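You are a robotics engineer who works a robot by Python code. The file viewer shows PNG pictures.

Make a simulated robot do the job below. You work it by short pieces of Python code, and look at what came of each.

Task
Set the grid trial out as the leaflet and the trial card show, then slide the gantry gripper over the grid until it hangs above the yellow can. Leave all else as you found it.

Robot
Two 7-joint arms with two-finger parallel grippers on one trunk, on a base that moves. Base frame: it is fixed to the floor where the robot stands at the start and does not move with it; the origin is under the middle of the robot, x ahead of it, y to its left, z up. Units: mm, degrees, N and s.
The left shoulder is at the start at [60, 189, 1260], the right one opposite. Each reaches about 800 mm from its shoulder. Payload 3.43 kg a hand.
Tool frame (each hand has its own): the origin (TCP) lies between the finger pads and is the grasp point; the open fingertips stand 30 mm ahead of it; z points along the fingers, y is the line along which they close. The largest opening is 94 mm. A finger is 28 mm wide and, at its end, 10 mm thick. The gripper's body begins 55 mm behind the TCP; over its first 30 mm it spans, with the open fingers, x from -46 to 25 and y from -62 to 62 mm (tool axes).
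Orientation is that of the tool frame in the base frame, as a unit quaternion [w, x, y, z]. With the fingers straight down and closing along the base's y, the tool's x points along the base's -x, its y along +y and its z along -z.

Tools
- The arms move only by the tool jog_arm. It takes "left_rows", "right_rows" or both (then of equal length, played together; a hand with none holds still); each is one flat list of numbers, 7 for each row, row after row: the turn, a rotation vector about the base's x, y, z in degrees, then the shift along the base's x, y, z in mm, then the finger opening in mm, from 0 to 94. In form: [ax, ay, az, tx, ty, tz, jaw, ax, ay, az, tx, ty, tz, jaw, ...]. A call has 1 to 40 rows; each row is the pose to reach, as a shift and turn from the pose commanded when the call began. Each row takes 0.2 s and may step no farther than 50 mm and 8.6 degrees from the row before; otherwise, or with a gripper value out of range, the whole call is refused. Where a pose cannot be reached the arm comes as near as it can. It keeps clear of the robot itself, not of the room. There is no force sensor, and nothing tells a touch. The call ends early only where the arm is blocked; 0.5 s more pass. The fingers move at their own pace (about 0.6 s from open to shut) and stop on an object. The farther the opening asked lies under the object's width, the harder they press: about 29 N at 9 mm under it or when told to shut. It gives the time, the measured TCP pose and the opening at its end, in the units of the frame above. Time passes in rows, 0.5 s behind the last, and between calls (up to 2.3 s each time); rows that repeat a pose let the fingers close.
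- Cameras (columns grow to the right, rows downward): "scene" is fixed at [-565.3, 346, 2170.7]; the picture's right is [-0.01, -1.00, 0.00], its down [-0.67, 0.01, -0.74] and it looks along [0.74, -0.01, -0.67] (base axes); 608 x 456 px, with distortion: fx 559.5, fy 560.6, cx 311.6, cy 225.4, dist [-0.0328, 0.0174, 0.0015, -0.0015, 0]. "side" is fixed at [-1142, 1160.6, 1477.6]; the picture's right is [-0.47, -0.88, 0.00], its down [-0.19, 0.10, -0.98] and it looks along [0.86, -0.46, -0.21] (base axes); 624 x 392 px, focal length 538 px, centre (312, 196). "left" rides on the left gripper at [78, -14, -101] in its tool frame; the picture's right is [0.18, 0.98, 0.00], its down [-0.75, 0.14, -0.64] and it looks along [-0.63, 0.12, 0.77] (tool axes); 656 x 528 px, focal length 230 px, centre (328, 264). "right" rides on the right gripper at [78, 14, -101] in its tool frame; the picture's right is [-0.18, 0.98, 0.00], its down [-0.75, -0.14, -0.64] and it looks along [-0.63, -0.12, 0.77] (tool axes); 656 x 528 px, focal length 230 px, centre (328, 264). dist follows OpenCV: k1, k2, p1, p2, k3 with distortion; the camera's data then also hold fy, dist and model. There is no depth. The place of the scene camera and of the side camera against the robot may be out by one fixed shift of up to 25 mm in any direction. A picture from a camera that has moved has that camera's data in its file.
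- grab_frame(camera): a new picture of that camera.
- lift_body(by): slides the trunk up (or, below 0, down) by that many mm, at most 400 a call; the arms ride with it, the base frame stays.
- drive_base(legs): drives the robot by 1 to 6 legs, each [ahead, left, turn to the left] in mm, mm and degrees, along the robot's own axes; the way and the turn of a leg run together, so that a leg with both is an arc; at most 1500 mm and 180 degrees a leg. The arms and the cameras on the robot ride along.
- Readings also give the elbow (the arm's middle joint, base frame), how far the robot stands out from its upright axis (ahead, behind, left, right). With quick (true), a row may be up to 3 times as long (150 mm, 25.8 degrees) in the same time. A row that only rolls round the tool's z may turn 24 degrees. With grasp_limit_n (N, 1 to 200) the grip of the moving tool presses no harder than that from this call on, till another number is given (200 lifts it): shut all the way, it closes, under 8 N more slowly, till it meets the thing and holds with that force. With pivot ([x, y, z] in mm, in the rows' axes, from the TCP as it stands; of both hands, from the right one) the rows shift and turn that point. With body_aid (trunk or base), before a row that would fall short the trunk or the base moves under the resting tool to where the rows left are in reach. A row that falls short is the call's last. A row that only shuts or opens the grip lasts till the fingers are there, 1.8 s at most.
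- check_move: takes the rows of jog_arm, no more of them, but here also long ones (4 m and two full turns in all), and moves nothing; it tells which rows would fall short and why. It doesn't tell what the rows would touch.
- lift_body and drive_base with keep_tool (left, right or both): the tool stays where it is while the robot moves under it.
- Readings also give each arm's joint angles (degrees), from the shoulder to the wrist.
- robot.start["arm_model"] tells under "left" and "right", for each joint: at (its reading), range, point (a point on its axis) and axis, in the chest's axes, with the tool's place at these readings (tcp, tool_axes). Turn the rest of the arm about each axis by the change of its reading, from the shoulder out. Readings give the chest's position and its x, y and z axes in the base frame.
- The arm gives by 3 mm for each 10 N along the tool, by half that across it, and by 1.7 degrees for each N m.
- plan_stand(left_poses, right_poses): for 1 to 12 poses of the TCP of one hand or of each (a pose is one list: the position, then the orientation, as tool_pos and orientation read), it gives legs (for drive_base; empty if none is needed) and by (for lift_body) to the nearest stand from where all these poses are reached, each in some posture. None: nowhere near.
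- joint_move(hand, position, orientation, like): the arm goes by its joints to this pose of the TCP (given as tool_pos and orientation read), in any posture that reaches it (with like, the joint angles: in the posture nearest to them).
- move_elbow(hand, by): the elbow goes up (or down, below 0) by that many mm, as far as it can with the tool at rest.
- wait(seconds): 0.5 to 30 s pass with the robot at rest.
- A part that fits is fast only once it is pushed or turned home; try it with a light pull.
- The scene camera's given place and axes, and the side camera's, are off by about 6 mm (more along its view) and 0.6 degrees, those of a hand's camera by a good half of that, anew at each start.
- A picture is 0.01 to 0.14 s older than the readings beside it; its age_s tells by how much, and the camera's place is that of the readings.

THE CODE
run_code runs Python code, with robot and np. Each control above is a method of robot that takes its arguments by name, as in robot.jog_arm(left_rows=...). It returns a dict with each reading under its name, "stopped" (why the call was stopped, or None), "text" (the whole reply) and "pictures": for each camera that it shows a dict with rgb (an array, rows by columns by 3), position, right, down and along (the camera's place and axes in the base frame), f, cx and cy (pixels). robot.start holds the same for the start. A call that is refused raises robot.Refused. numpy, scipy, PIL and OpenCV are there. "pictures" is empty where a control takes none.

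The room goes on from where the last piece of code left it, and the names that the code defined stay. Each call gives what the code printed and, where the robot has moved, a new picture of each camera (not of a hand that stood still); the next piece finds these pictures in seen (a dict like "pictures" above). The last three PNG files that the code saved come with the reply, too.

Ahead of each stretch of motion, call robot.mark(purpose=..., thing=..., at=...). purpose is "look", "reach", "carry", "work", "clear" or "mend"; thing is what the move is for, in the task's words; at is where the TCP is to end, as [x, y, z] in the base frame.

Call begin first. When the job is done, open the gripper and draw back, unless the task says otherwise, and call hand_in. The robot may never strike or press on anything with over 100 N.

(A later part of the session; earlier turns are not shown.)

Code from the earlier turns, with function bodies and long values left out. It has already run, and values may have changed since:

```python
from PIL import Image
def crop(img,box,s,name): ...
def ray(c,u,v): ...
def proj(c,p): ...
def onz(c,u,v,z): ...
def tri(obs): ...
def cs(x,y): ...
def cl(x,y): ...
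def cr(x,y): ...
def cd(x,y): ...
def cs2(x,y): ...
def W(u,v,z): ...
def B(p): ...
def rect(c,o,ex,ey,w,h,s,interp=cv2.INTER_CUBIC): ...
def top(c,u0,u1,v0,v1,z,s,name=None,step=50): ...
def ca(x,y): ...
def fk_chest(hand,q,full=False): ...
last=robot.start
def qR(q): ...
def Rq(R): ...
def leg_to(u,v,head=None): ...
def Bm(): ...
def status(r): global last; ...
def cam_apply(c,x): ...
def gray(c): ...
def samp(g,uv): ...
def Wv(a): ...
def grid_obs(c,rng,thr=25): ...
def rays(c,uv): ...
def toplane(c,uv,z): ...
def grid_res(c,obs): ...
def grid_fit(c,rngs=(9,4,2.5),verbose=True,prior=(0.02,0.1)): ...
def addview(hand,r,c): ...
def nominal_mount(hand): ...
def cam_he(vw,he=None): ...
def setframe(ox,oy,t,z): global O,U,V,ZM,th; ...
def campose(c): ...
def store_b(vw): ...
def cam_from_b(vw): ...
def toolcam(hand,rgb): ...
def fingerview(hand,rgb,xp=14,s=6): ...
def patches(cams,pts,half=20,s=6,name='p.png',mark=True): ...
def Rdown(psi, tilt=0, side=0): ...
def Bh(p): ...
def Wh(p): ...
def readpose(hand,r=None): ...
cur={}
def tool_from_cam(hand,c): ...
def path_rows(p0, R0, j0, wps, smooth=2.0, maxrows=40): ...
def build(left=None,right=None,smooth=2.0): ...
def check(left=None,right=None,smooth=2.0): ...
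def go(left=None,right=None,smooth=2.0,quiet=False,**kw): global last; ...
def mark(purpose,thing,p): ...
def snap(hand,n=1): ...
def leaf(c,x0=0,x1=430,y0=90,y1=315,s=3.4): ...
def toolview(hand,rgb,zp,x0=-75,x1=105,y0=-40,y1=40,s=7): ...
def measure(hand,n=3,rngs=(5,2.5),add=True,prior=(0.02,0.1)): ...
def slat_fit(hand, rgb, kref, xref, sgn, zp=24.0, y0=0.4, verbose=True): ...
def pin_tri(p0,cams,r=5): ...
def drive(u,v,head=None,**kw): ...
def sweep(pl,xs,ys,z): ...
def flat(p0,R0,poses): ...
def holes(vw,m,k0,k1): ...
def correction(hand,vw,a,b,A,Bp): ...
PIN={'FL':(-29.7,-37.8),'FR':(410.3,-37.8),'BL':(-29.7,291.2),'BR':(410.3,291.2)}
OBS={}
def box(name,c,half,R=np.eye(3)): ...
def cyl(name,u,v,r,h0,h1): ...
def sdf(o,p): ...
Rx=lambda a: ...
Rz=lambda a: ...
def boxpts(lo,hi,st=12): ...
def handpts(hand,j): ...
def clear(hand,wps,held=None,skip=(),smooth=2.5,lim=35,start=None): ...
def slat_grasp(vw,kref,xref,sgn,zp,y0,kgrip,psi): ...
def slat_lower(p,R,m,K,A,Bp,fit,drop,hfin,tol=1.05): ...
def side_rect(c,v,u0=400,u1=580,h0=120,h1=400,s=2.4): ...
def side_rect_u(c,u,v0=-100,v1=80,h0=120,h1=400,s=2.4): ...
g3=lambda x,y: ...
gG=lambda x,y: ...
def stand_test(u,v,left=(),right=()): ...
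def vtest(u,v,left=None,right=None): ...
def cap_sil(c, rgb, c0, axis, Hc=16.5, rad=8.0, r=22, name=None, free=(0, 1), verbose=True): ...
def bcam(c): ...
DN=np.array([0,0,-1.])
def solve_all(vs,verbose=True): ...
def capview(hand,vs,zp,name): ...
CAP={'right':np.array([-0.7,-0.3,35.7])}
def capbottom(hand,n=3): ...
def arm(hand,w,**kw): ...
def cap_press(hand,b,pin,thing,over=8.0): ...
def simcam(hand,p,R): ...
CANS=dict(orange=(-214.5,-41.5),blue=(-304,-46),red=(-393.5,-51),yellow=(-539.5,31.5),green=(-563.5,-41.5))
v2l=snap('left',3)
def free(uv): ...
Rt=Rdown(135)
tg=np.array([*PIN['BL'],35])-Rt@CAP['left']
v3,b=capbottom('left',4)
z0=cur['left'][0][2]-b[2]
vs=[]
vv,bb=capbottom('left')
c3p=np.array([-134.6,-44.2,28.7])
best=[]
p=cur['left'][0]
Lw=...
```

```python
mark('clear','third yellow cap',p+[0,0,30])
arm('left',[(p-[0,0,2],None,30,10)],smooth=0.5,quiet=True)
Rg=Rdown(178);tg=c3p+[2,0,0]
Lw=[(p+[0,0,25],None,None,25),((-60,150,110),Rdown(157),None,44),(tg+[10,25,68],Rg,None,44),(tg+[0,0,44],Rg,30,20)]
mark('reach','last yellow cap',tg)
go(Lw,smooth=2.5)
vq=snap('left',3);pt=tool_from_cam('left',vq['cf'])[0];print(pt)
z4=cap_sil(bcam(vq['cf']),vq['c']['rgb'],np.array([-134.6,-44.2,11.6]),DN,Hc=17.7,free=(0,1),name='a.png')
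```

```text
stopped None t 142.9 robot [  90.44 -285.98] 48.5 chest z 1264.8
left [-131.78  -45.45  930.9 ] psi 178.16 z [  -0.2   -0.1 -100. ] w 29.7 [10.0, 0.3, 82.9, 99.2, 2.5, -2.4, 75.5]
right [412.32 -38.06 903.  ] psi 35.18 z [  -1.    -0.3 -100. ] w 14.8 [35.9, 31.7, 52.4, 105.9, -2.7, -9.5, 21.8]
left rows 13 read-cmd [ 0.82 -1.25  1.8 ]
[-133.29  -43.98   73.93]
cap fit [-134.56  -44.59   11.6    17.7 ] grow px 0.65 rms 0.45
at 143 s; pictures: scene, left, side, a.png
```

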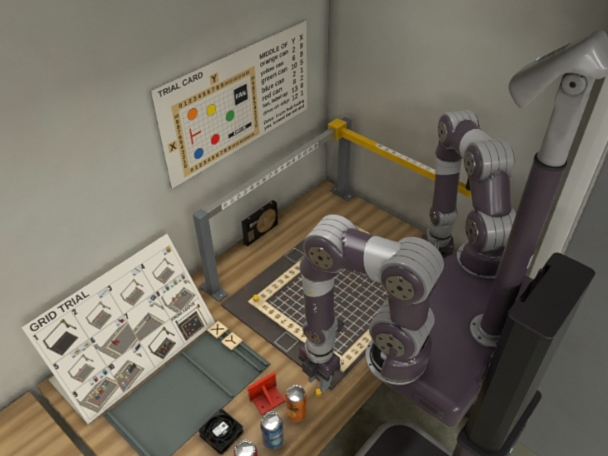

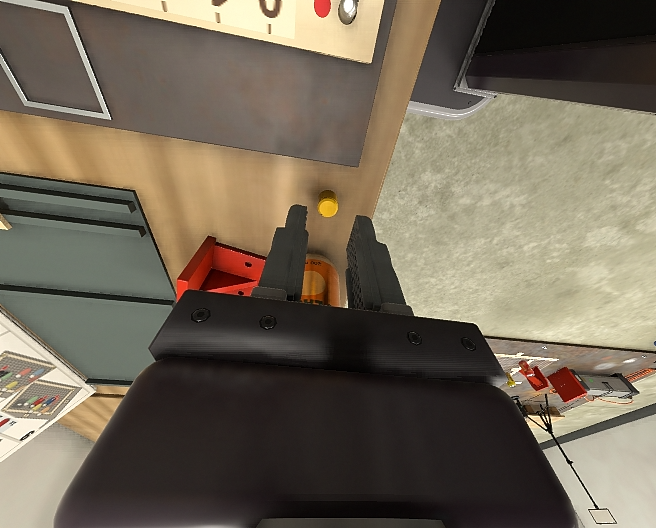

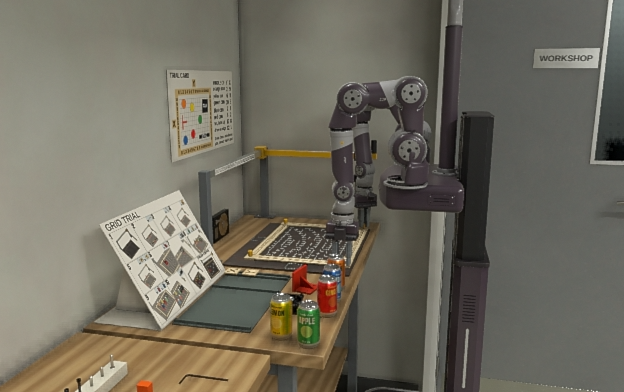

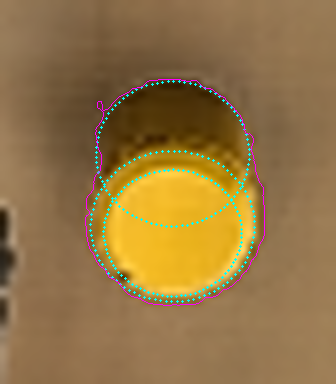

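```python
vFLpin=vq
pc=cur['left'][0]+np.r_[z4[:2]-pt[:2],-44]-Rg@[-1,0.6,0]
go([(pc+[0,0,18],None,30,20),(pc,None,30,10)],smooth=1.5,quiet=True)
v1=snap('left',3)
go([(None,None,4)],smooth=0.5)
v2m=snap('left',3)
print(tool_from_cam('left',v1['cf'])[0],tool_from_cam('left',v2m['cf'])[0])
CAP['left']=np.array([-1,0.4,35.8])
Rt=Rdown(140);tg=np.array([*PIN['FL'],36])-Rt@CAP['left']
Lw=[(pc+[2,0,25],None,None,20),(pc+[25,2,55],Rdown(172),None,30),(tg+[-10,0,10],Rdown(142),None,30),(tg,Rt,None,15)]
clear('left',Lw)
mark('carry','last yellow cap',tg-[0,0,26])
go(Lw,smooth=2.0)
v3,b=capbottom('left',4)
patches([v3['cf']],[(*PIN['FL'],20.5),(*PIN['FL'],9.7)],name='a.png',half=15,s=14)
Image.fromarray(np.vstack([toolview('left',v['c']['rgb'],18,-15,30,-12,12,14) for v in (v2l,v2m,v3)])).save('b.png')
```

```text
stopped None t 145.1 robot [  90.51 -285.91] 48.5 chest z 1263.5
left [-134.22  -46.02  885.8 ] psi 178.16 z [  -0.2   -0.5 -100. ] w 14.8 [10.2, 13.5, 83.1, 91.8, 1.8, -8.3, 76.1]
right [412.32 -38.06 903.  ] psi 35.18 z [  -1.    -0.3 -100. ] w 14.8 [35.9, 31.4, 52.3, 106.1, -2.7, -9.4, 21.8]
left rows 2 read-cmd [-1.38 -1.77  0.7 ]
[-135.07  -46.4    30.75] [-135.82  -45.42   30.33]
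rows 10 clearances {('hand', 'orange'): (9.9, 1), ('hand', 'bracket'): (34.5, 1), ('hand', 'pinFL'): (20.8, 10)}
stopped None t 147.6 robot [  90.44 -285.98] 48.5 chest z 1263.5
left [-28.75 -40.1  929.7 ] psi 140.20 z [  -0.6   -0.  -100. ] w 14.8 [-21.1, 7.2, 75.2, 100.9, 4.0, -3.2, 67.2]
right [412.32 -38.06 902.9 ] psi 35.18 z [  -1.2   -0.4 -100. ] w 14.8 [35.9, 31.4, 52.3, 106.1, -2.8, -9.4, 21.9]
left rows 10 read-cmd [-0.08 -1.97  1.5 ]
n 291 cap bottom [-30.53 -38.37  37.74] vis-cmd [-0.68 -0.5   1.73] read-cmd [-0.08 -1.97  1.5 ]
at 148 s; pictures: scene, left, side, a.png, b.png
```

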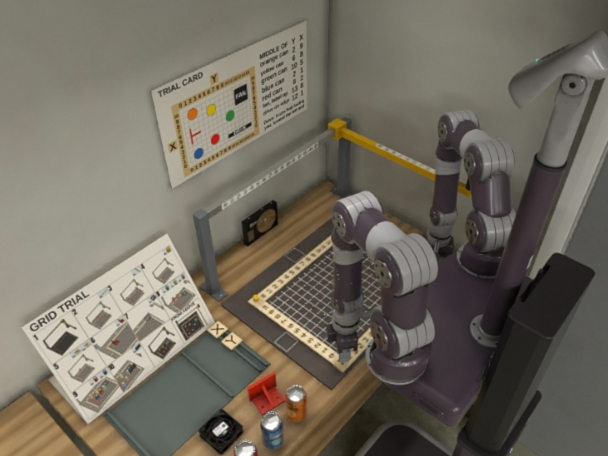

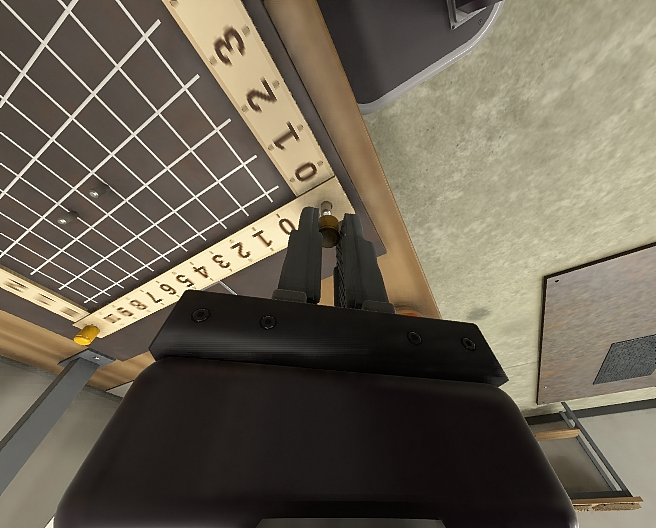

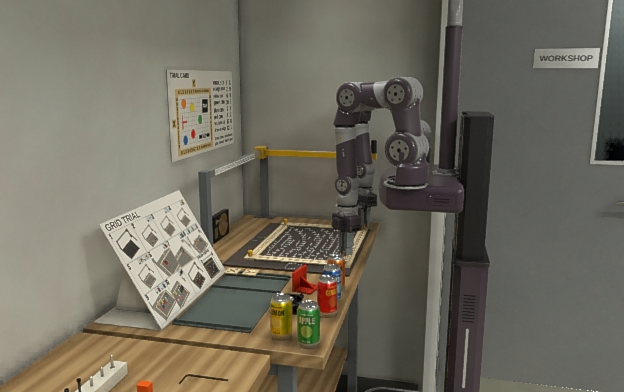

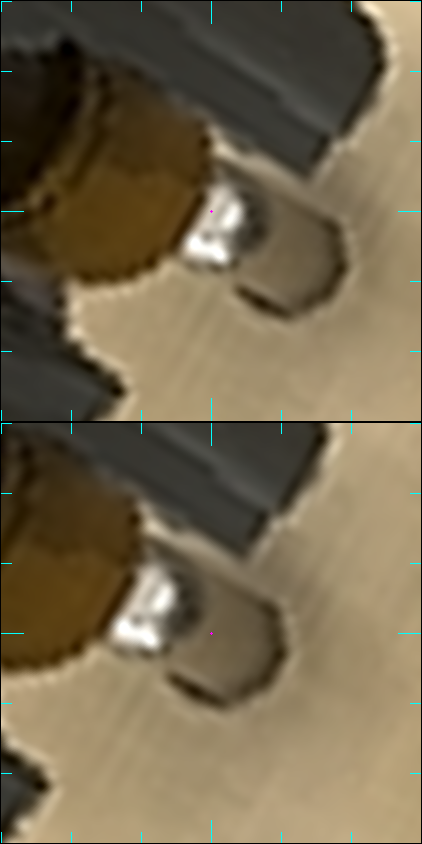

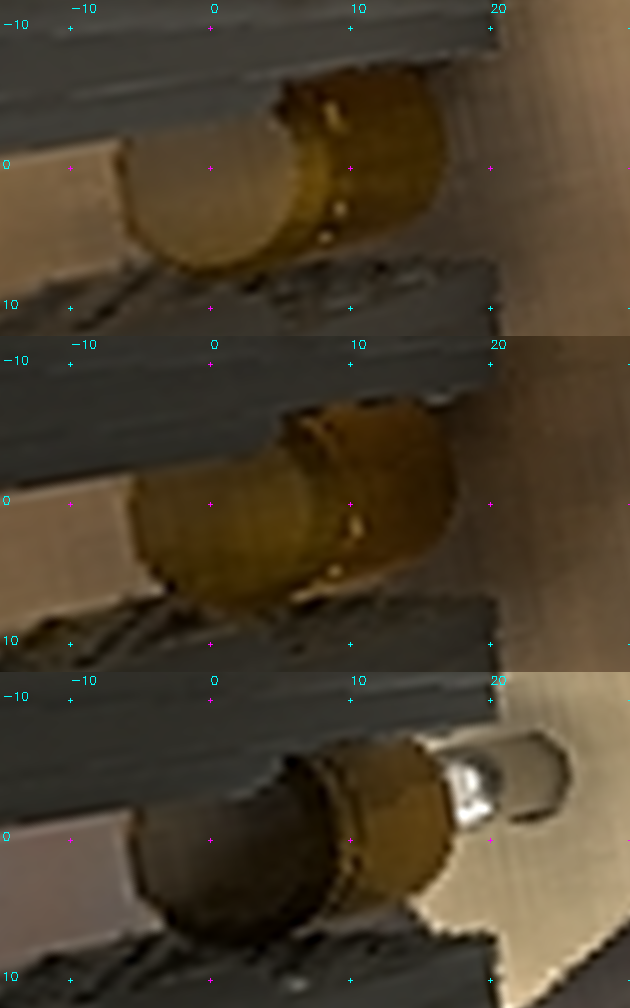

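```python
CAP['left']=np.array([0.5,0.6,36.3]);b=v3['tp']+v3['tR']@CAP['left'];print(b)
z0=cur['left'][0][2]-b[2];p=cur['left'][0][:2]+np.array([-29.3,-38.2])-b[:2]
mark('work','last yellow cap',(*PIN['FL'],46))
vs=[]
arm('left',[(np.r_[p,z0+23],None,None,8),(np.r_[p,z0+12],None,None,3)],smooth=0.5,quiet=True);vv,bb=capbottom('left');vs.append(vv)
for zc in (6,2):
    arm('left',[(np.r_[p,z0+zc],None,None,4)],smooth=0.5,quiet=True);vv,bb=capbottom('left');vs.append(vv)
Image.fromarray(np.vstack([toolview('left',v['c']['rgb'],18,-15,25,-9,9,14) for v in [v3]+vs])).save('b.png')
```

```text
[-29.52 -39.48  37.23]
n 245 cap bottom [-29.2  -38.32  11.69] vis-cmd [-0.53 -0.65  1.42] read-cmd [ 0.18 -1.23  0.53]
left rows 2 read-cmd [-0.   -1.92  6.23]
n 242 cap bottom [-28.97 -38.42   9.87] vis-cmd [-0.31 -0.81  5.6 ] read-cmd [-0.   -1.92  6.23]
left rows 2 read-cmd [ 0.63 -2.03  8.03]
n 242 cap bottom [-28.95 -38.35   7.61] vis-cmd [-0.27 -0.78  7.35] read-cmd [ 0.63 -2.03  8.03]
at 150 s; pictures: scene, left, side, b.png
```

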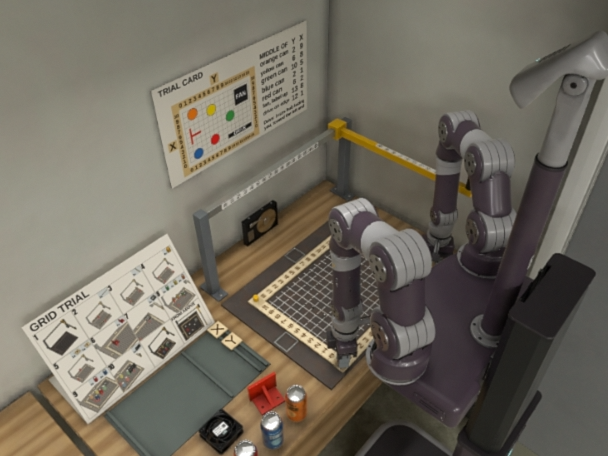

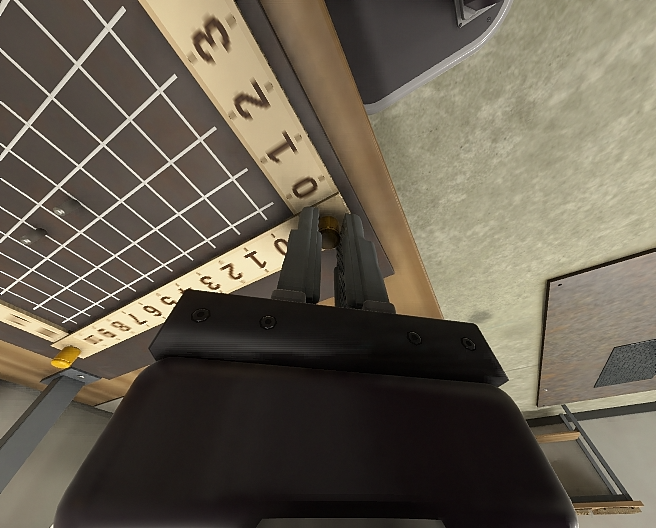

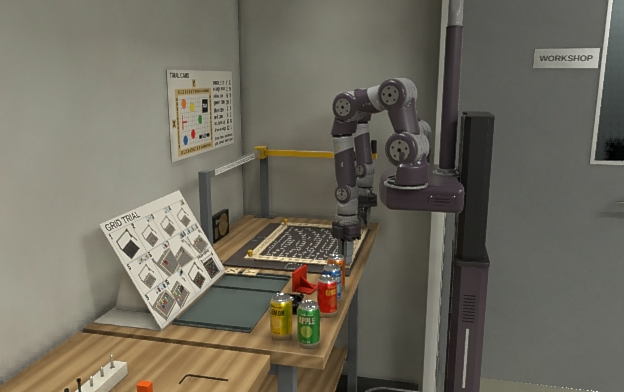

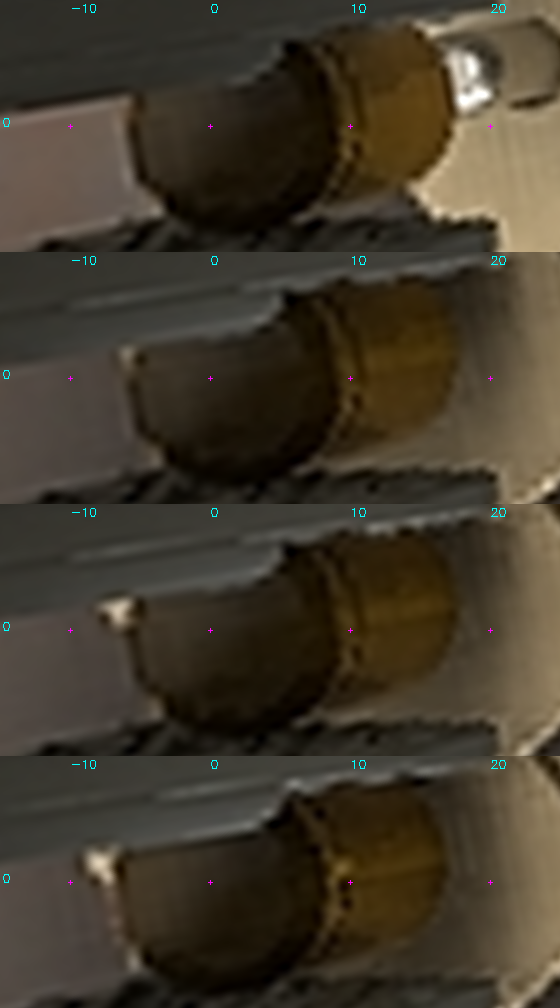

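```python
vs=[vs[-1]]
for d in (1.0,3.0):
    arm('left',[(np.r_[p,z0+7.6+d],None,None,5)],smooth=0.5,quiet=True);vv,bb=capbottom('left');vs.append(vv)
Image.fromarray(np.vstack([toolview('left',v['c']['rgb'],18,-15,25,-9,9,14) for v in vs])).save('b.png')
```

```text
n 242 cap bottom [-28.95 -38.36   7.26] vis-cmd [-0.33 -0.73  0.4 ] read-cmd [ 0.56 -1.96  1.43]
n 242 cap bottom [-29.07 -38.11   8.78] vis-cmd [-0.45 -0.47 -0.09] read-cmd [-0.63 -1.81  2.43]
at 151 s; pictures: scene, side, b.png
```

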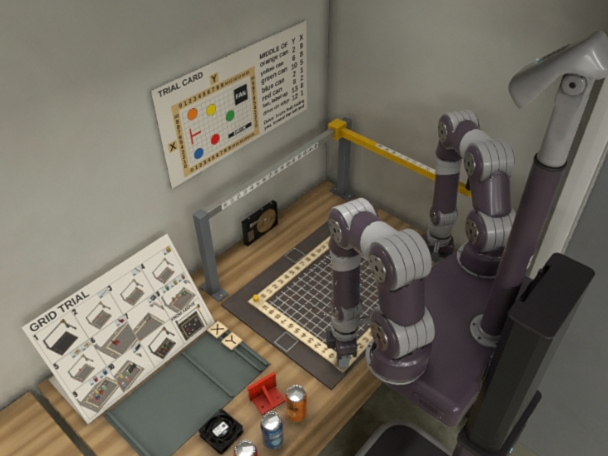

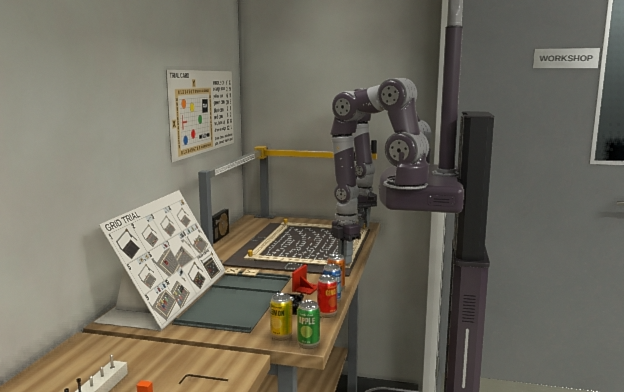

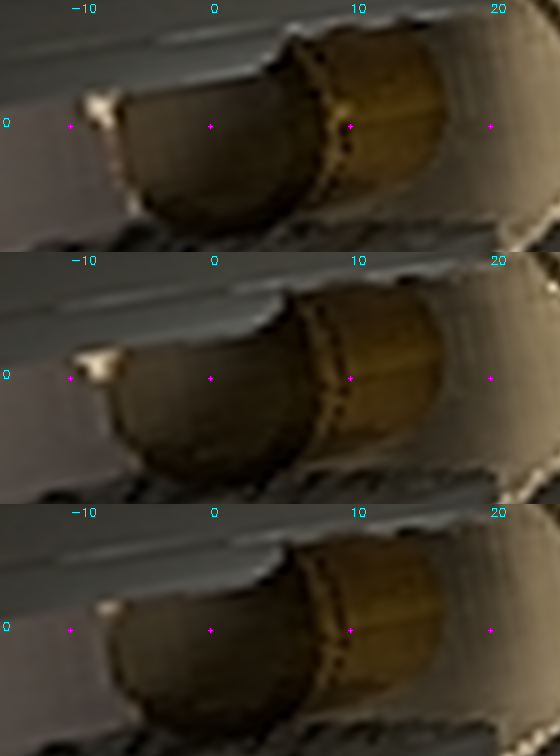

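```python
CAP['left']=np.array([0.5,0.6,33.8]);b=vv['tp']+vv['tR']@CAP['left'];print(b)
z0=z0-2.5
mark('mend','last yellow cap',(*PIN['FL'],44))
arm('left',[(np.r_[p,z0+18],None,None,5)],smooth=0.5,quiet=True);vv,bb=capbottom('left')
arm('left',[(np.r_[p,z0+45],None,None,14)],smooth=0.5,quiet=True);vv,bb=capbottom('left')
p=p+0.7*(np.array([-29.3,-38.2])-bb[:2])
arm('left',[(np.r_[p,z0+23],None,None,12),(np.r_[p,z0+13],None,None,3)],smooth=0.5,quiet=True);vv,bb=capbottom('left');vs=[vv]
arm('left',[(np.r_[p,z0+4],None,None,3)],smooth=0.5,quiet=True);vv,bb=capbottom('left');vs.append(vv)
arm('left',[(np.r_[p,z0+bb[2]],None,None,5)],smooth=0.5,quiet=True);vv,bb=capbottom('left');vs.append(vv)
arm('left',[(None,None,0)],smooth=0.5,quiet=True,grasp_limit_n=2);vv,bb=capbottom('left');vs.append(vv);print(last['left_width'])
arm('left',[(cur['left'][0]+[0,0,5],None,0,2.5)],smooth=0.5,quiet=True);vv,bb=capbottom('left');vs.append(vv);print(last['left_width'])
Image.fromarray(np.vstack([toolview('left',v['c']['rgb'],18,-15,25,-9,9,14) for v in vs])).save('b.png')
```

```text
[-29.06 -38.11  11.28]
n 252 cap bottom [-28.6  -38.25  17.22] vis-cmd [ 0.1  -0.62  0.96] read-cmd [ 0.27 -2.08  2.33]
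n 298 cap bottom [-29.16 -39.06  44.47] vis-cmd [-0.49 -1.43  1.2 ] read-cmd [ 1.49 -1.94  1.73]
n 242 cap bottom [-28.95 -37.97  13.49] vis-cmd [-0.16 -0.85  2.22] read-cmd [-0.25 -2.43  2.53]
left rows 4 read-cmd [ 1.38 -2.32  8.33]
n 241 cap bottom [-29.   -38.33   9.82] vis-cmd [-0.23 -1.32  7.56] read-cmd [ 1.38 -2.32  8.33]
n 240 cap bottom [-29.04 -38.32   9.44] vis-cmd [-0.32 -1.31  1.35] read-cmd [ 1.32 -2.24  2.51]
n 242 cap bottom [-29.05 -38.35   9.56] vis-cmd [-0.4  -1.35  1.47] read-cmd [ 1.1  -2.3   2.41]
15.7
n 245 cap bottom [-29.24 -37.54  13.63] vis-cmd [-0.64 -0.62  0.54] read-cmd [ 1.8  -2.49  1.91]
15.6
at 158 s; pictures: scene, side, b.png
```

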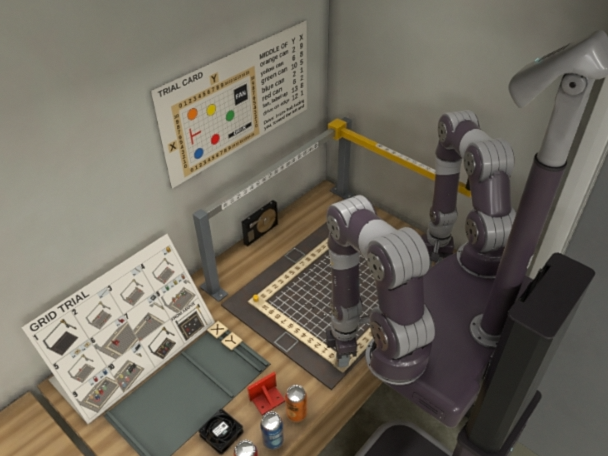

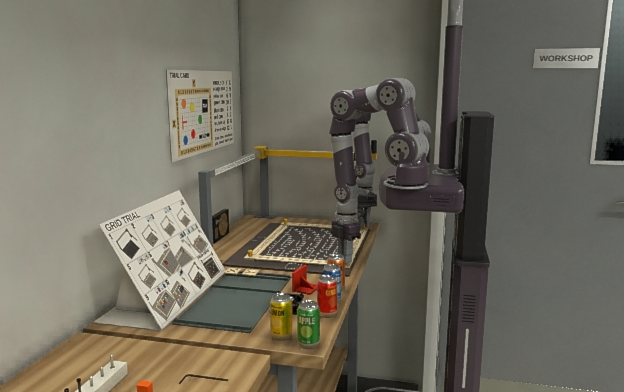

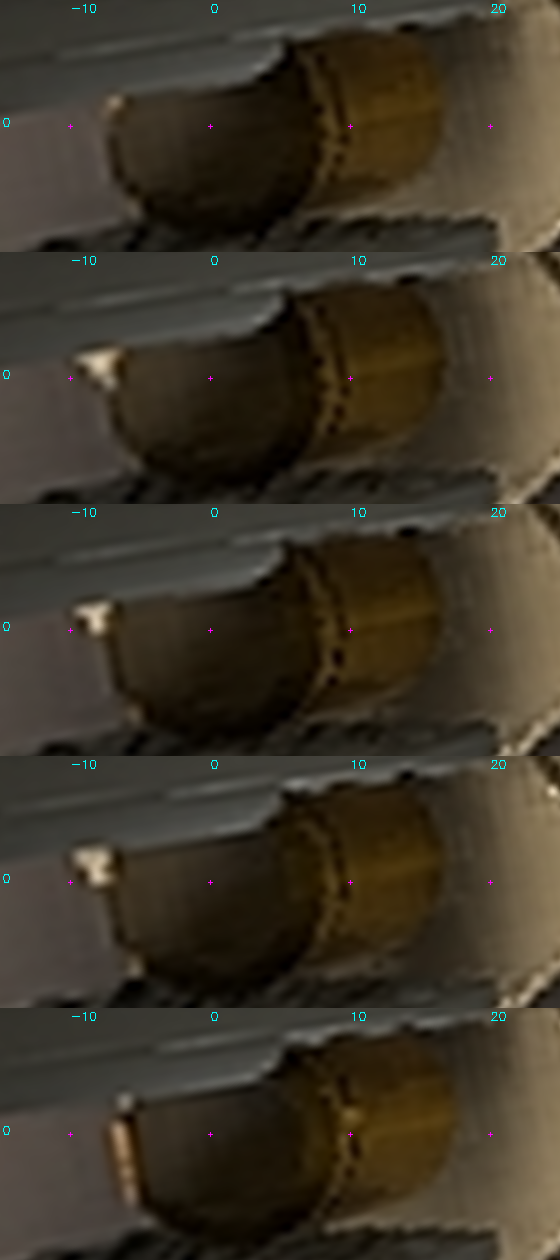

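```python
arm('left',[(None,None,4)],smooth=0.5,quiet=True,grasp_limit_n=200)
arm('left',[(cur['left'][0]-[0,0,6.5],None,4,3)],smooth=0.5,quiet=True);vv,bb=capbottom('left')
p=cur['left'][0]
arm('left',[(p+[0,0,3],None,30,10)],smooth=0.5,quiet=True)
cyl('capFL',*PIN['FL'],8,9,28)
tg=np.array([-29.4,291.4,44.0])-Rdown(135)@[0.5,0.6,0]
Lw=[(p+[0,0,32],None,None,25),((-30,120,95),Rdown(137),None,44),(tg+[0,-12,36],Rdown(135),None,44),(tg+[0,0,22],None,30,20),(tg,None,30,12)]
clear('left',Lw)
mark('work','back left yellow cap',tg)
go(Lw,smooth=1.5)
CAP['left']=np.array([0.5,0.6,34.5])
vv,bb=capbottom('left');vs=[vv]
arm('left',[(None,None,0)],smooth=0.5,quiet=True,grasp_limit_n=2);vv,bb=capbottom('left');vs.append(vv);print(last['left_width'])
arm('left',[(cur['left'][0]+[0,0,7],None,0,2.5)],smooth=0.5,quiet=True);vv,bb=capbottom('left');vs.append(vv);print(last['left_width'])
Image.fromarray(np.vstack([toolview('left',v['c']['rgb'],18,-15,25,-9,9,14) for v in vs])).save('b.png')
```

```text
left rows 3 read-cmd [ 0.11 -2.24  4.21]
n 242 cap bottom [-29.53 -37.84  10.09] vis-cmd [-0.89 -0.84  3.51] read-cmd [ 0.11 -2.24  4.21]
rows 14 clearances {('hand', 'pinFL'): (9.8, 1), ('hand', 'capFL'): (2.8, 2), ('hand', 'capBL'): (6.1, 14), ('hand', 'pinBL'): (10.8, 14)}
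stopped None t 163.8 robot [  90.44 -285.98] 48.5 chest z 1263.5
left [-29.26 289.74 902.2 ] psi 135.49 z [  -0.2    0.2 -100. ] w 30.1 [-7.9, 69.6, 24.3, 40.8, -0.2, 45.0, 53.2]
right [412.39 -38.14 903.3 ] psi 35.17 z [  -0.9   -0.2 -100. ] w 14.8 [36.0, 31.3, 52.6, 106.3, -2.6, -9.9, 21.6]
left rows 13 read-cmd [ 0.07 -2.44  1.8 ]
n 40 cap bottom [-30.66 291.28  10.36] vis-cmd [-1.2  -0.28  0.86] read-cmd [ 0.07 -2.44  1.8 ]
n 40 cap bottom [-29.55 291.66  10.19] vis-cmd [-0.08  0.24  0.69] read-cmd [ 1.25 -0.46  1.7 ]
15.7
n 42 cap bottom [-29.49 291.6   16.2 ] vis-cmd [-0.01  0.2  -0.3 ] read-cmd [1.22 0.18 0.8 ]
15.8
at 166 s; pictures: scene, left, side, b.png
```

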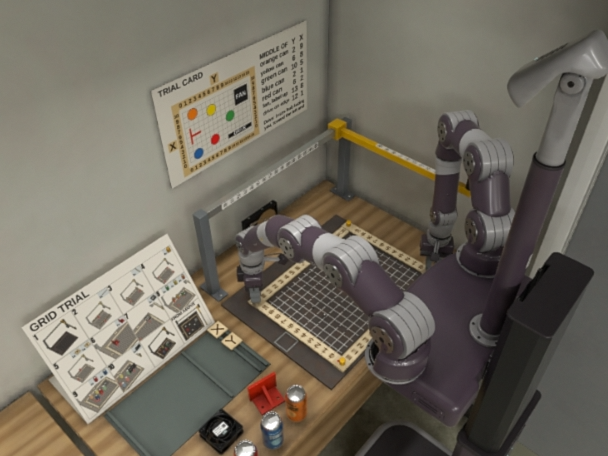

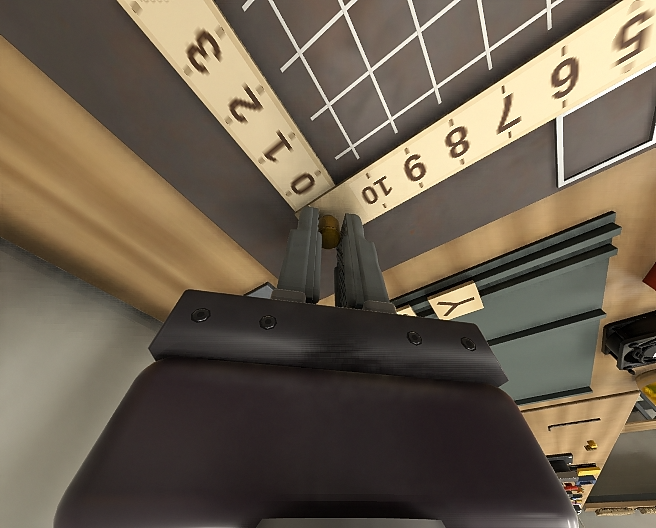

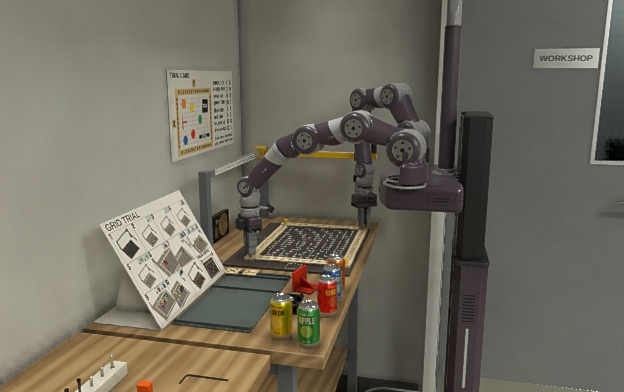

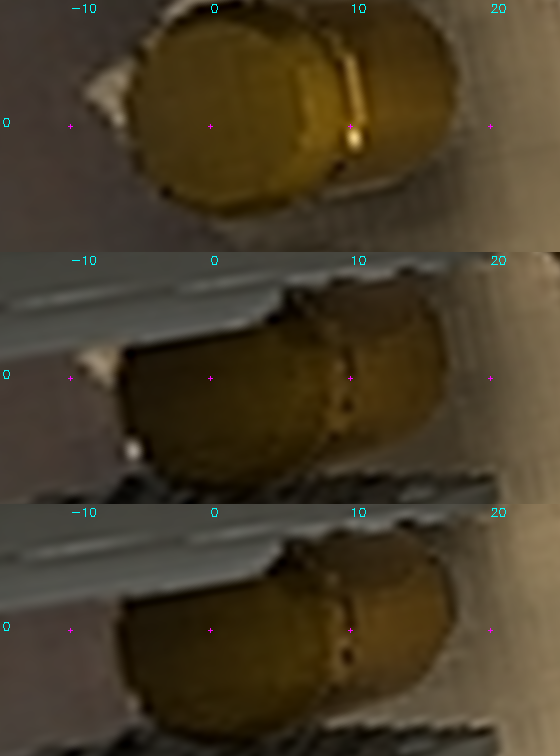

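```python
mark('mend','back left yellow cap',tg)
CAP['left']=np.array([0.5,0.6,34.9]);bb=vv['tp']+vv['tR']@CAP['left']
arm('left',[(None,None,4)],smooth=0.5,quiet=True,grasp_limit_n=200)
z0=cur['left'][0][2]-bb[2]-0.6;p=cur['left'][0][:2].copy()
arm('left',[(np.r_[p,z0+40],None,None,12)],smooth=0.5,quiet=True);vv,bb=capbottom('left');print(last['left_width'])
p=p+0.7*(np.array([-29.4,291.5])-bb[:2]);vs=[]
arm('left',[(np.r_[p,z0+23],None,None,12),(np.r_[p,z0+12],None,None,3)],smooth=0.5,quiet=True);vv,bb=capbottom('left');vs.append(vv)
for zc in (6,0):
    arm('left',[(np.r_[p,z0+zc],None,None,3)],smooth=0.5,quiet=True);vv,bb=capbottom('left');vs.append(vv)
arm('left',[(np.r_[p,z0+bb[2]],None,None,5)],smooth=0.5,quiet=True);vv,bb=capbottom('left')
arm('left',[(None,None,0)],smooth=0.5,quiet=True,grasp_limit_n=2);vv,bb=capbottom('left');vs.append(vv);print(last['left_width'])
arm('left',[(cur['left'][0]+[0,0,6],None,0,2.5)],smooth=0.5,quiet=True);vv,bb=capbottom('left');vs.append(vv);print(last['left_width'])
Image.fromarray(np.vstack([toolview('left',v['c']['rgb'],18,-15,25,-9,9,14) for v in vs])).save('b.png')
```

```text
n 45 cap bottom [-30.48 291.13  40.08] vis-cmd [-1.01 -0.25  0.38] read-cmd [ 0.43 -2.39  2.2 ]
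14.9
n 41 cap bottom [-29.3  291.66  12.79] vis-cmd [-0.55  0.06  1.09] read-cmd [ 0.91 -0.88  2.2 ]
left rows 3 read-cmd [ 0.98 -0.82  4.8 ]
n 40 cap bottom [-29.25 291.66   9.48] vis-cmd [-0.47 -0.01  3.78] read-cmd [ 0.98 -0.82  4.8 ]
left rows 3 read-cmd [ 0.89 -1.16  9.6 ]
n 40 cap bottom [-29.34 292.02   8.42] vis-cmd [-0.56  0.27  8.73] read-cmd [ 0.89 -1.16  9.6 ]
n 40 cap bottom [-29.35 292.03   8.44] vis-cmd [-0.63  0.34  0.32] read-cmd [ 0.82 -1.09  1.28]
n 40 cap bottom [-29.44 292.01   8.38] vis-cmd [-0.5   0.14  0.26] read-cmd [ 1.02 -1.31  1.38]
15.8
left rows 3 read-cmd [ 1.67 -3.55  0.78]
n 41 cap bottom [-29.08 291.7   13.5 ] vis-cmd [-0.19 -0.21 -0.61] read-cmd [ 1.67 -3.55  0.78]
15.7
at 174 s; pictures: scene, side, b.png
```

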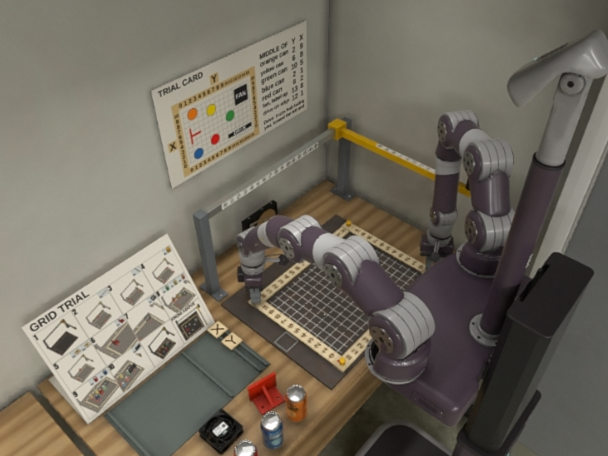

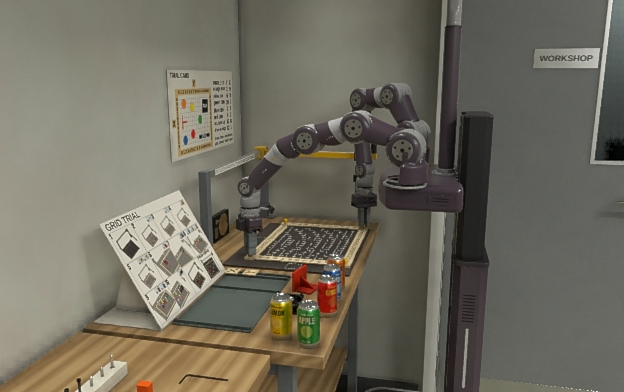

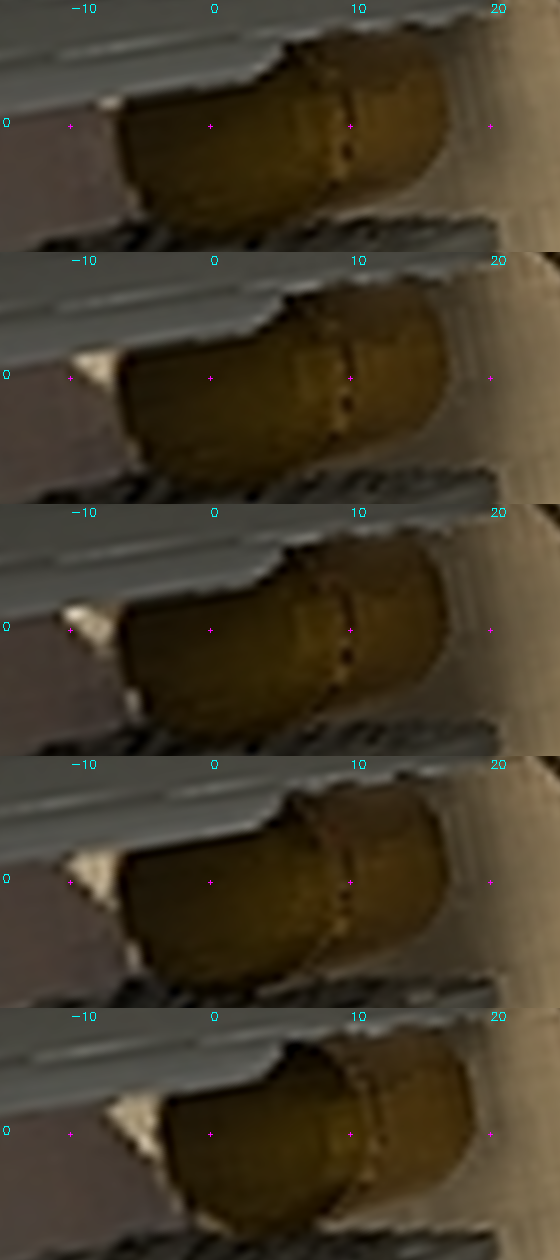

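```python
p=cur['left'][0]
mark('clear','back left yellow cap',p+[0,0,30])
arm('left',[(None,None,30)],smooth=0.5,quiet=True,grasp_limit_n=200)
vv,bb=capbottom('left');vBLhome=vv
SATT=0.58
def captop(vw,pin,name=None,free=(0,1),h=27.4):return cap_sil(bcam(vw['cf']),vw['c']['rgb'],np.array([*pin,h]),DN,Hc=17.7,free=free,name=name)
patches([vv['cf']],[(-29.4,291.4,27.4)],name='a.png',half=15,s=14)
tg=np.array([-29.2,-38.2,44.5])-Rdown(140)@[0.5,0.6,0]
Lw=[(p+[0,0,28],None,None,25),((-30,140,95),Rdown(137),None,44),(tg+[0,12,36],Rdown(140),None,44),(tg+[0,0,22],None,30,20),(tg+[0.4,0.8,-1.3],None,30,12)]
clear('left',Lw)
mark('mend','front left yellow cap',tg)
go(Lw,smooth=1.5)
vv,bb=capbottom('left',6);vFL0=vv
patches([vv['cf']],[(-29.2,-38.2,27.4)],name='b.png',half=15,s=14)
z=captop(vv,(-29.4,291.4),'c.png',free=(0,2))
```

```text
n 42 cap bottom [-29.71 290.63  15.38] vis-cmd [-0.81 -1.25  1.26] read-cmd [-0.05 -2.67  2.08]
rows 14 clearances {('hand', 'pinBL'): (10.5, 1), ('hand', 'capBL'): (5.3, 1), ('hand', 'capFL'): (5.5, 14), ('hand', 'pinFL'): (10.2, 14)}
stopped None t 177.7 robot [  90.44 -285.98] 48.5 chest z 1263.2
left [-28.77 -39.18 901.  ] psi 140.11 z [  -0.4    0.6 -100. ] w 30.7 [-21.1, 16.2, 74.8, 96.6, 2.5, -7.8, 68.5]
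right [412.39 -38.14 903.1 ] psi 35.29 z [  -0.9   -0.2 -100. ] w 14.8 [35.9, 31.4, 52.5, 106.1, -2.5, -9.7, 21.6]
left rows 13 read-cmd [ 0.03 -2.56  1.4 ]
n 242 cap bottom [-29.06 -38.53   9.06] vis-cmd [-0.05 -1.28  0.76] read-cmd [ 0.03 -2.56  1.4 ]
cap fit [-29.78 291.4   27.1   17.7 ] grow px 0.40 rms 0.53
at 178 s; pictures: scene, left, side, a.png, b.png, c.png
```

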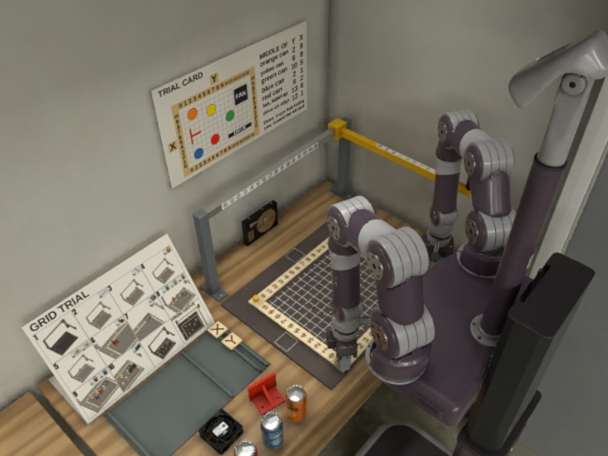

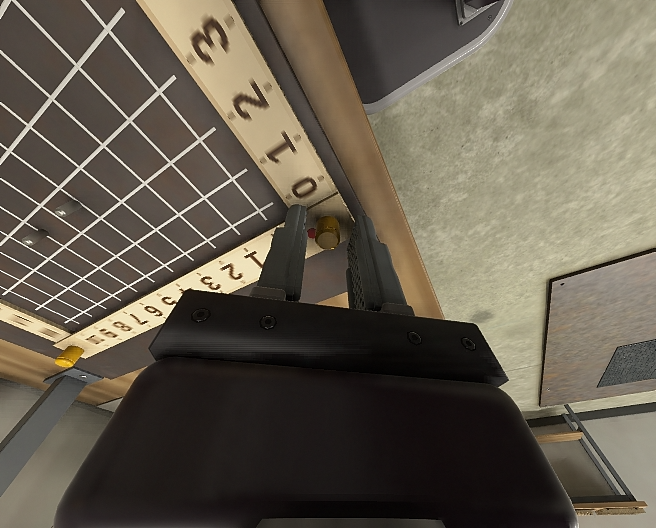

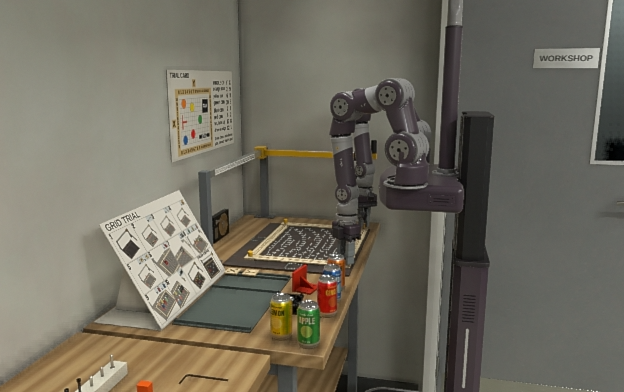

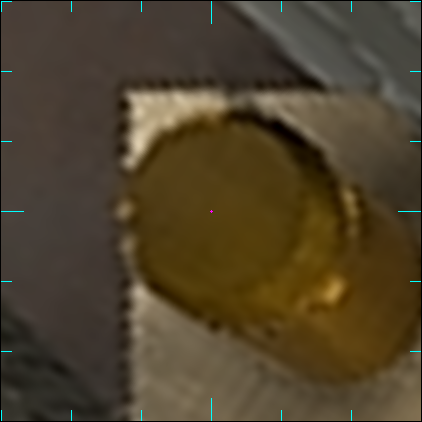

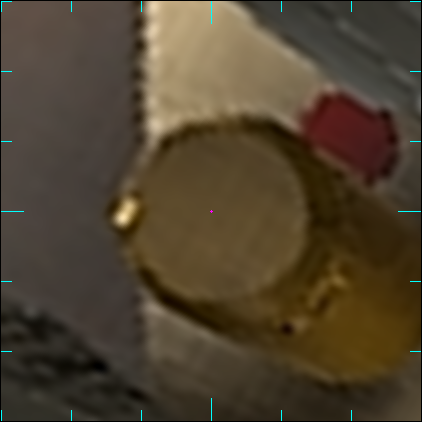

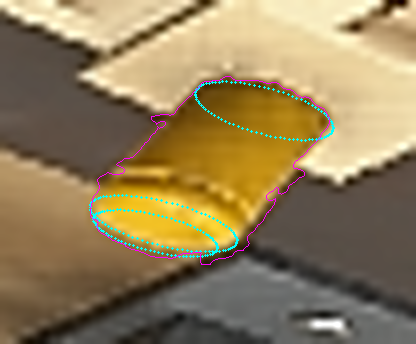

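```python
def weak_pull(hand,n=2,up=5):
    arm(hand,[(None,None,0)],smooth=0.5,quiet=True,grasp_limit_n=n);va,ba=capbottom(hand)
    arm(hand,[(cur[hand][0]+[0,0,up],None,0,2.5)],smooth=0.5,quiet=True);vb,bb=capbottom(hand)
    d=vb['tR'].T@(va['tp']-vb['tp']);print('width',last[hand+'_width'],'a fixed cap shifts (tool)',d,'-> in picture %.1f mm'%(d[0]+0.63*d[2]))
    return [va,vb]
def stack(hand,vs,name='b.png'):Image.fromarray(np.vstack([toolview(hand,v['c']['rgb'],18,-15,25,-9,9,14) for v in vs])).save(name)
vs=weak_pull('left');stack('left',[vFL0]+vs)
```

```text
n 242 cap bottom [-29.59 -37.89   9.25] vis-cmd [-0.52 -0.54  0.95] read-cmd [ 0.56 -0.75  2.  ]
n 245 cap bottom [-29.28 -38.15  13.03] vis-cmd [-0.25 -0.74 -0.27] read-cmd [ 0.78 -1.9   0.7 ]
width 15.9 a fixed cap shifts (tool) [-0.31  0.    3.78] -> in picture 2.1 mm
at 181 s; pictures: scene, left, side, b.png
```

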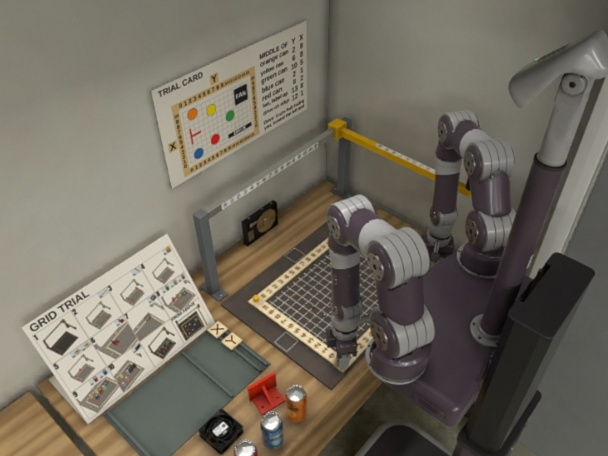

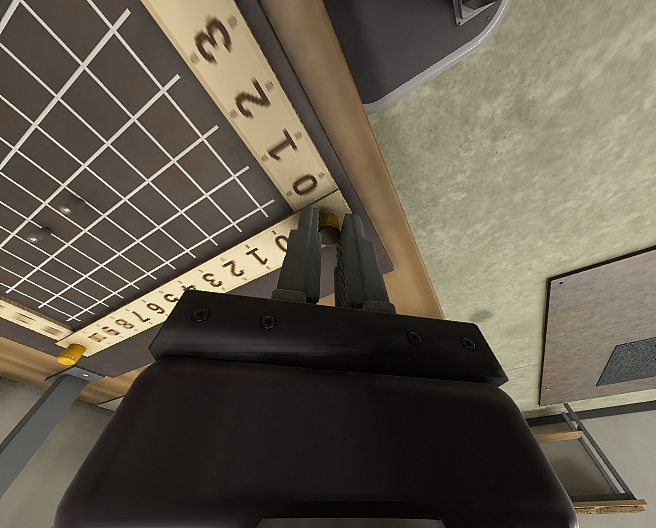

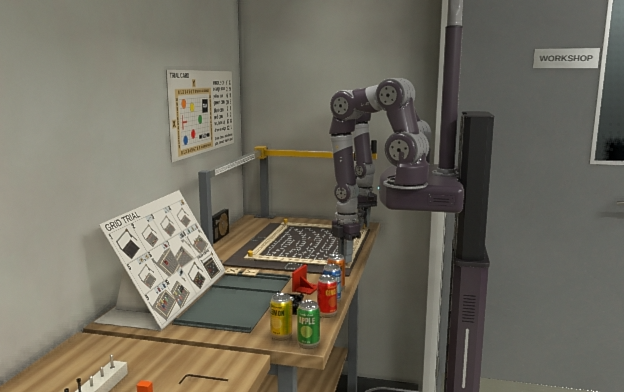

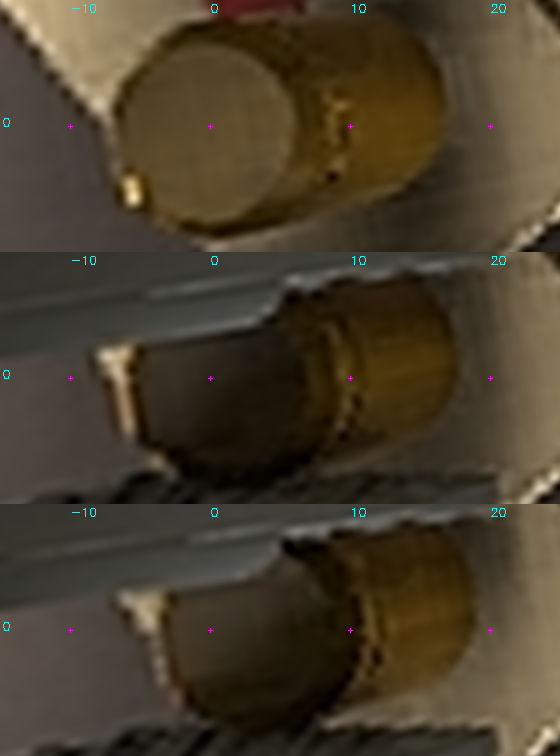

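```python
arm('left',[(None,None,30)],smooth=0.5,quiet=True,grasp_limit_n=200)
CAP['right']=np.array([-0.6,-0.2,35.6]);vv,bb=capbottom('right')
z0=cur['right'][0][2]-bb[2];p=cur['right'][0][:2].copy()
mark('mend','front right yellow cap',(*PIN['FR'],45))
arm('right',[(np.r_[p,z0+40],None,None,12)],smooth=0.5,quiet=True);vv,bb=capbottom('right');print(last['right_width'])
p=p+0.8*(np.array([410.2,-38.2])-bb[:2]);vs=[];z0=cur['right'][0][2]-bb[2]
arm('right',[(np.r_[p,z0+23],None,None,12),(np.r_[p,z0+12],None,None,3)],smooth=0.5,quiet=True);vv,bb=capbottom('right');vs.append(vv)
for zc in (7.5,3.5):
    arm('right',[(np.r_[p,z0+zc],None,None,3)],smooth=0.5,quiet=True);vv,bb=capbottom('right');vs.append(vv)
arm('right',[(np.r_[p,z0+bb[2]-0.7],None,None,5)],smooth=0.5,quiet=True)
vs+=weak_pull('right');stack('right',vs)
```

```text
n 207 cap bottom [410.73 -38.37  11.83] vis-cmd [ 0.24 -0.82  0.68] read-cmd [ 2.16 -0.46 -0.05]
n 254 cap bottom [410.47 -38.58  39.49] vis-cmd [-0.15 -1.05  0.17] read-cmd [-0.07 -0.97  0.38]
14.8
n 208 cap bottom [410.21 -37.99  12.75] vis-cmd [-0.18 -0.72  0.92] read-cmd [ 1.49 -1.28  0.76]
n 204 cap bottom [410.14 -38.02  10.53] vis-cmd [-0.27 -0.77  3.2 ] read-cmd [ 1.4  -1.63  2.66]
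right rows 2 read-cmd [ 1.21 -1.27  6.16]
n 203 cap bottom [410.17 -38.27   9.49] vis-cmd [-0.32 -1.11  6.16] read-cmd [ 1.21 -1.27  6.16]
n 203 cap bottom [410.09 -38.33   9.47] vis-cmd [-0.23 -1.01  0.84] read-cmd [ 1.36 -1.13  0.87]
n 208 cap bottom [410.5  -38.07  13.64] vis-cmd [ 0.12 -0.78  0.02] read-cmd [ 1.54 -1.64  0.47]
width 15.6 a fixed cap shifts (tool) [0.39 0.01 4.18] -> in picture 3.0 mm
at 188 s; pictures: scene, left, side, b.png
```

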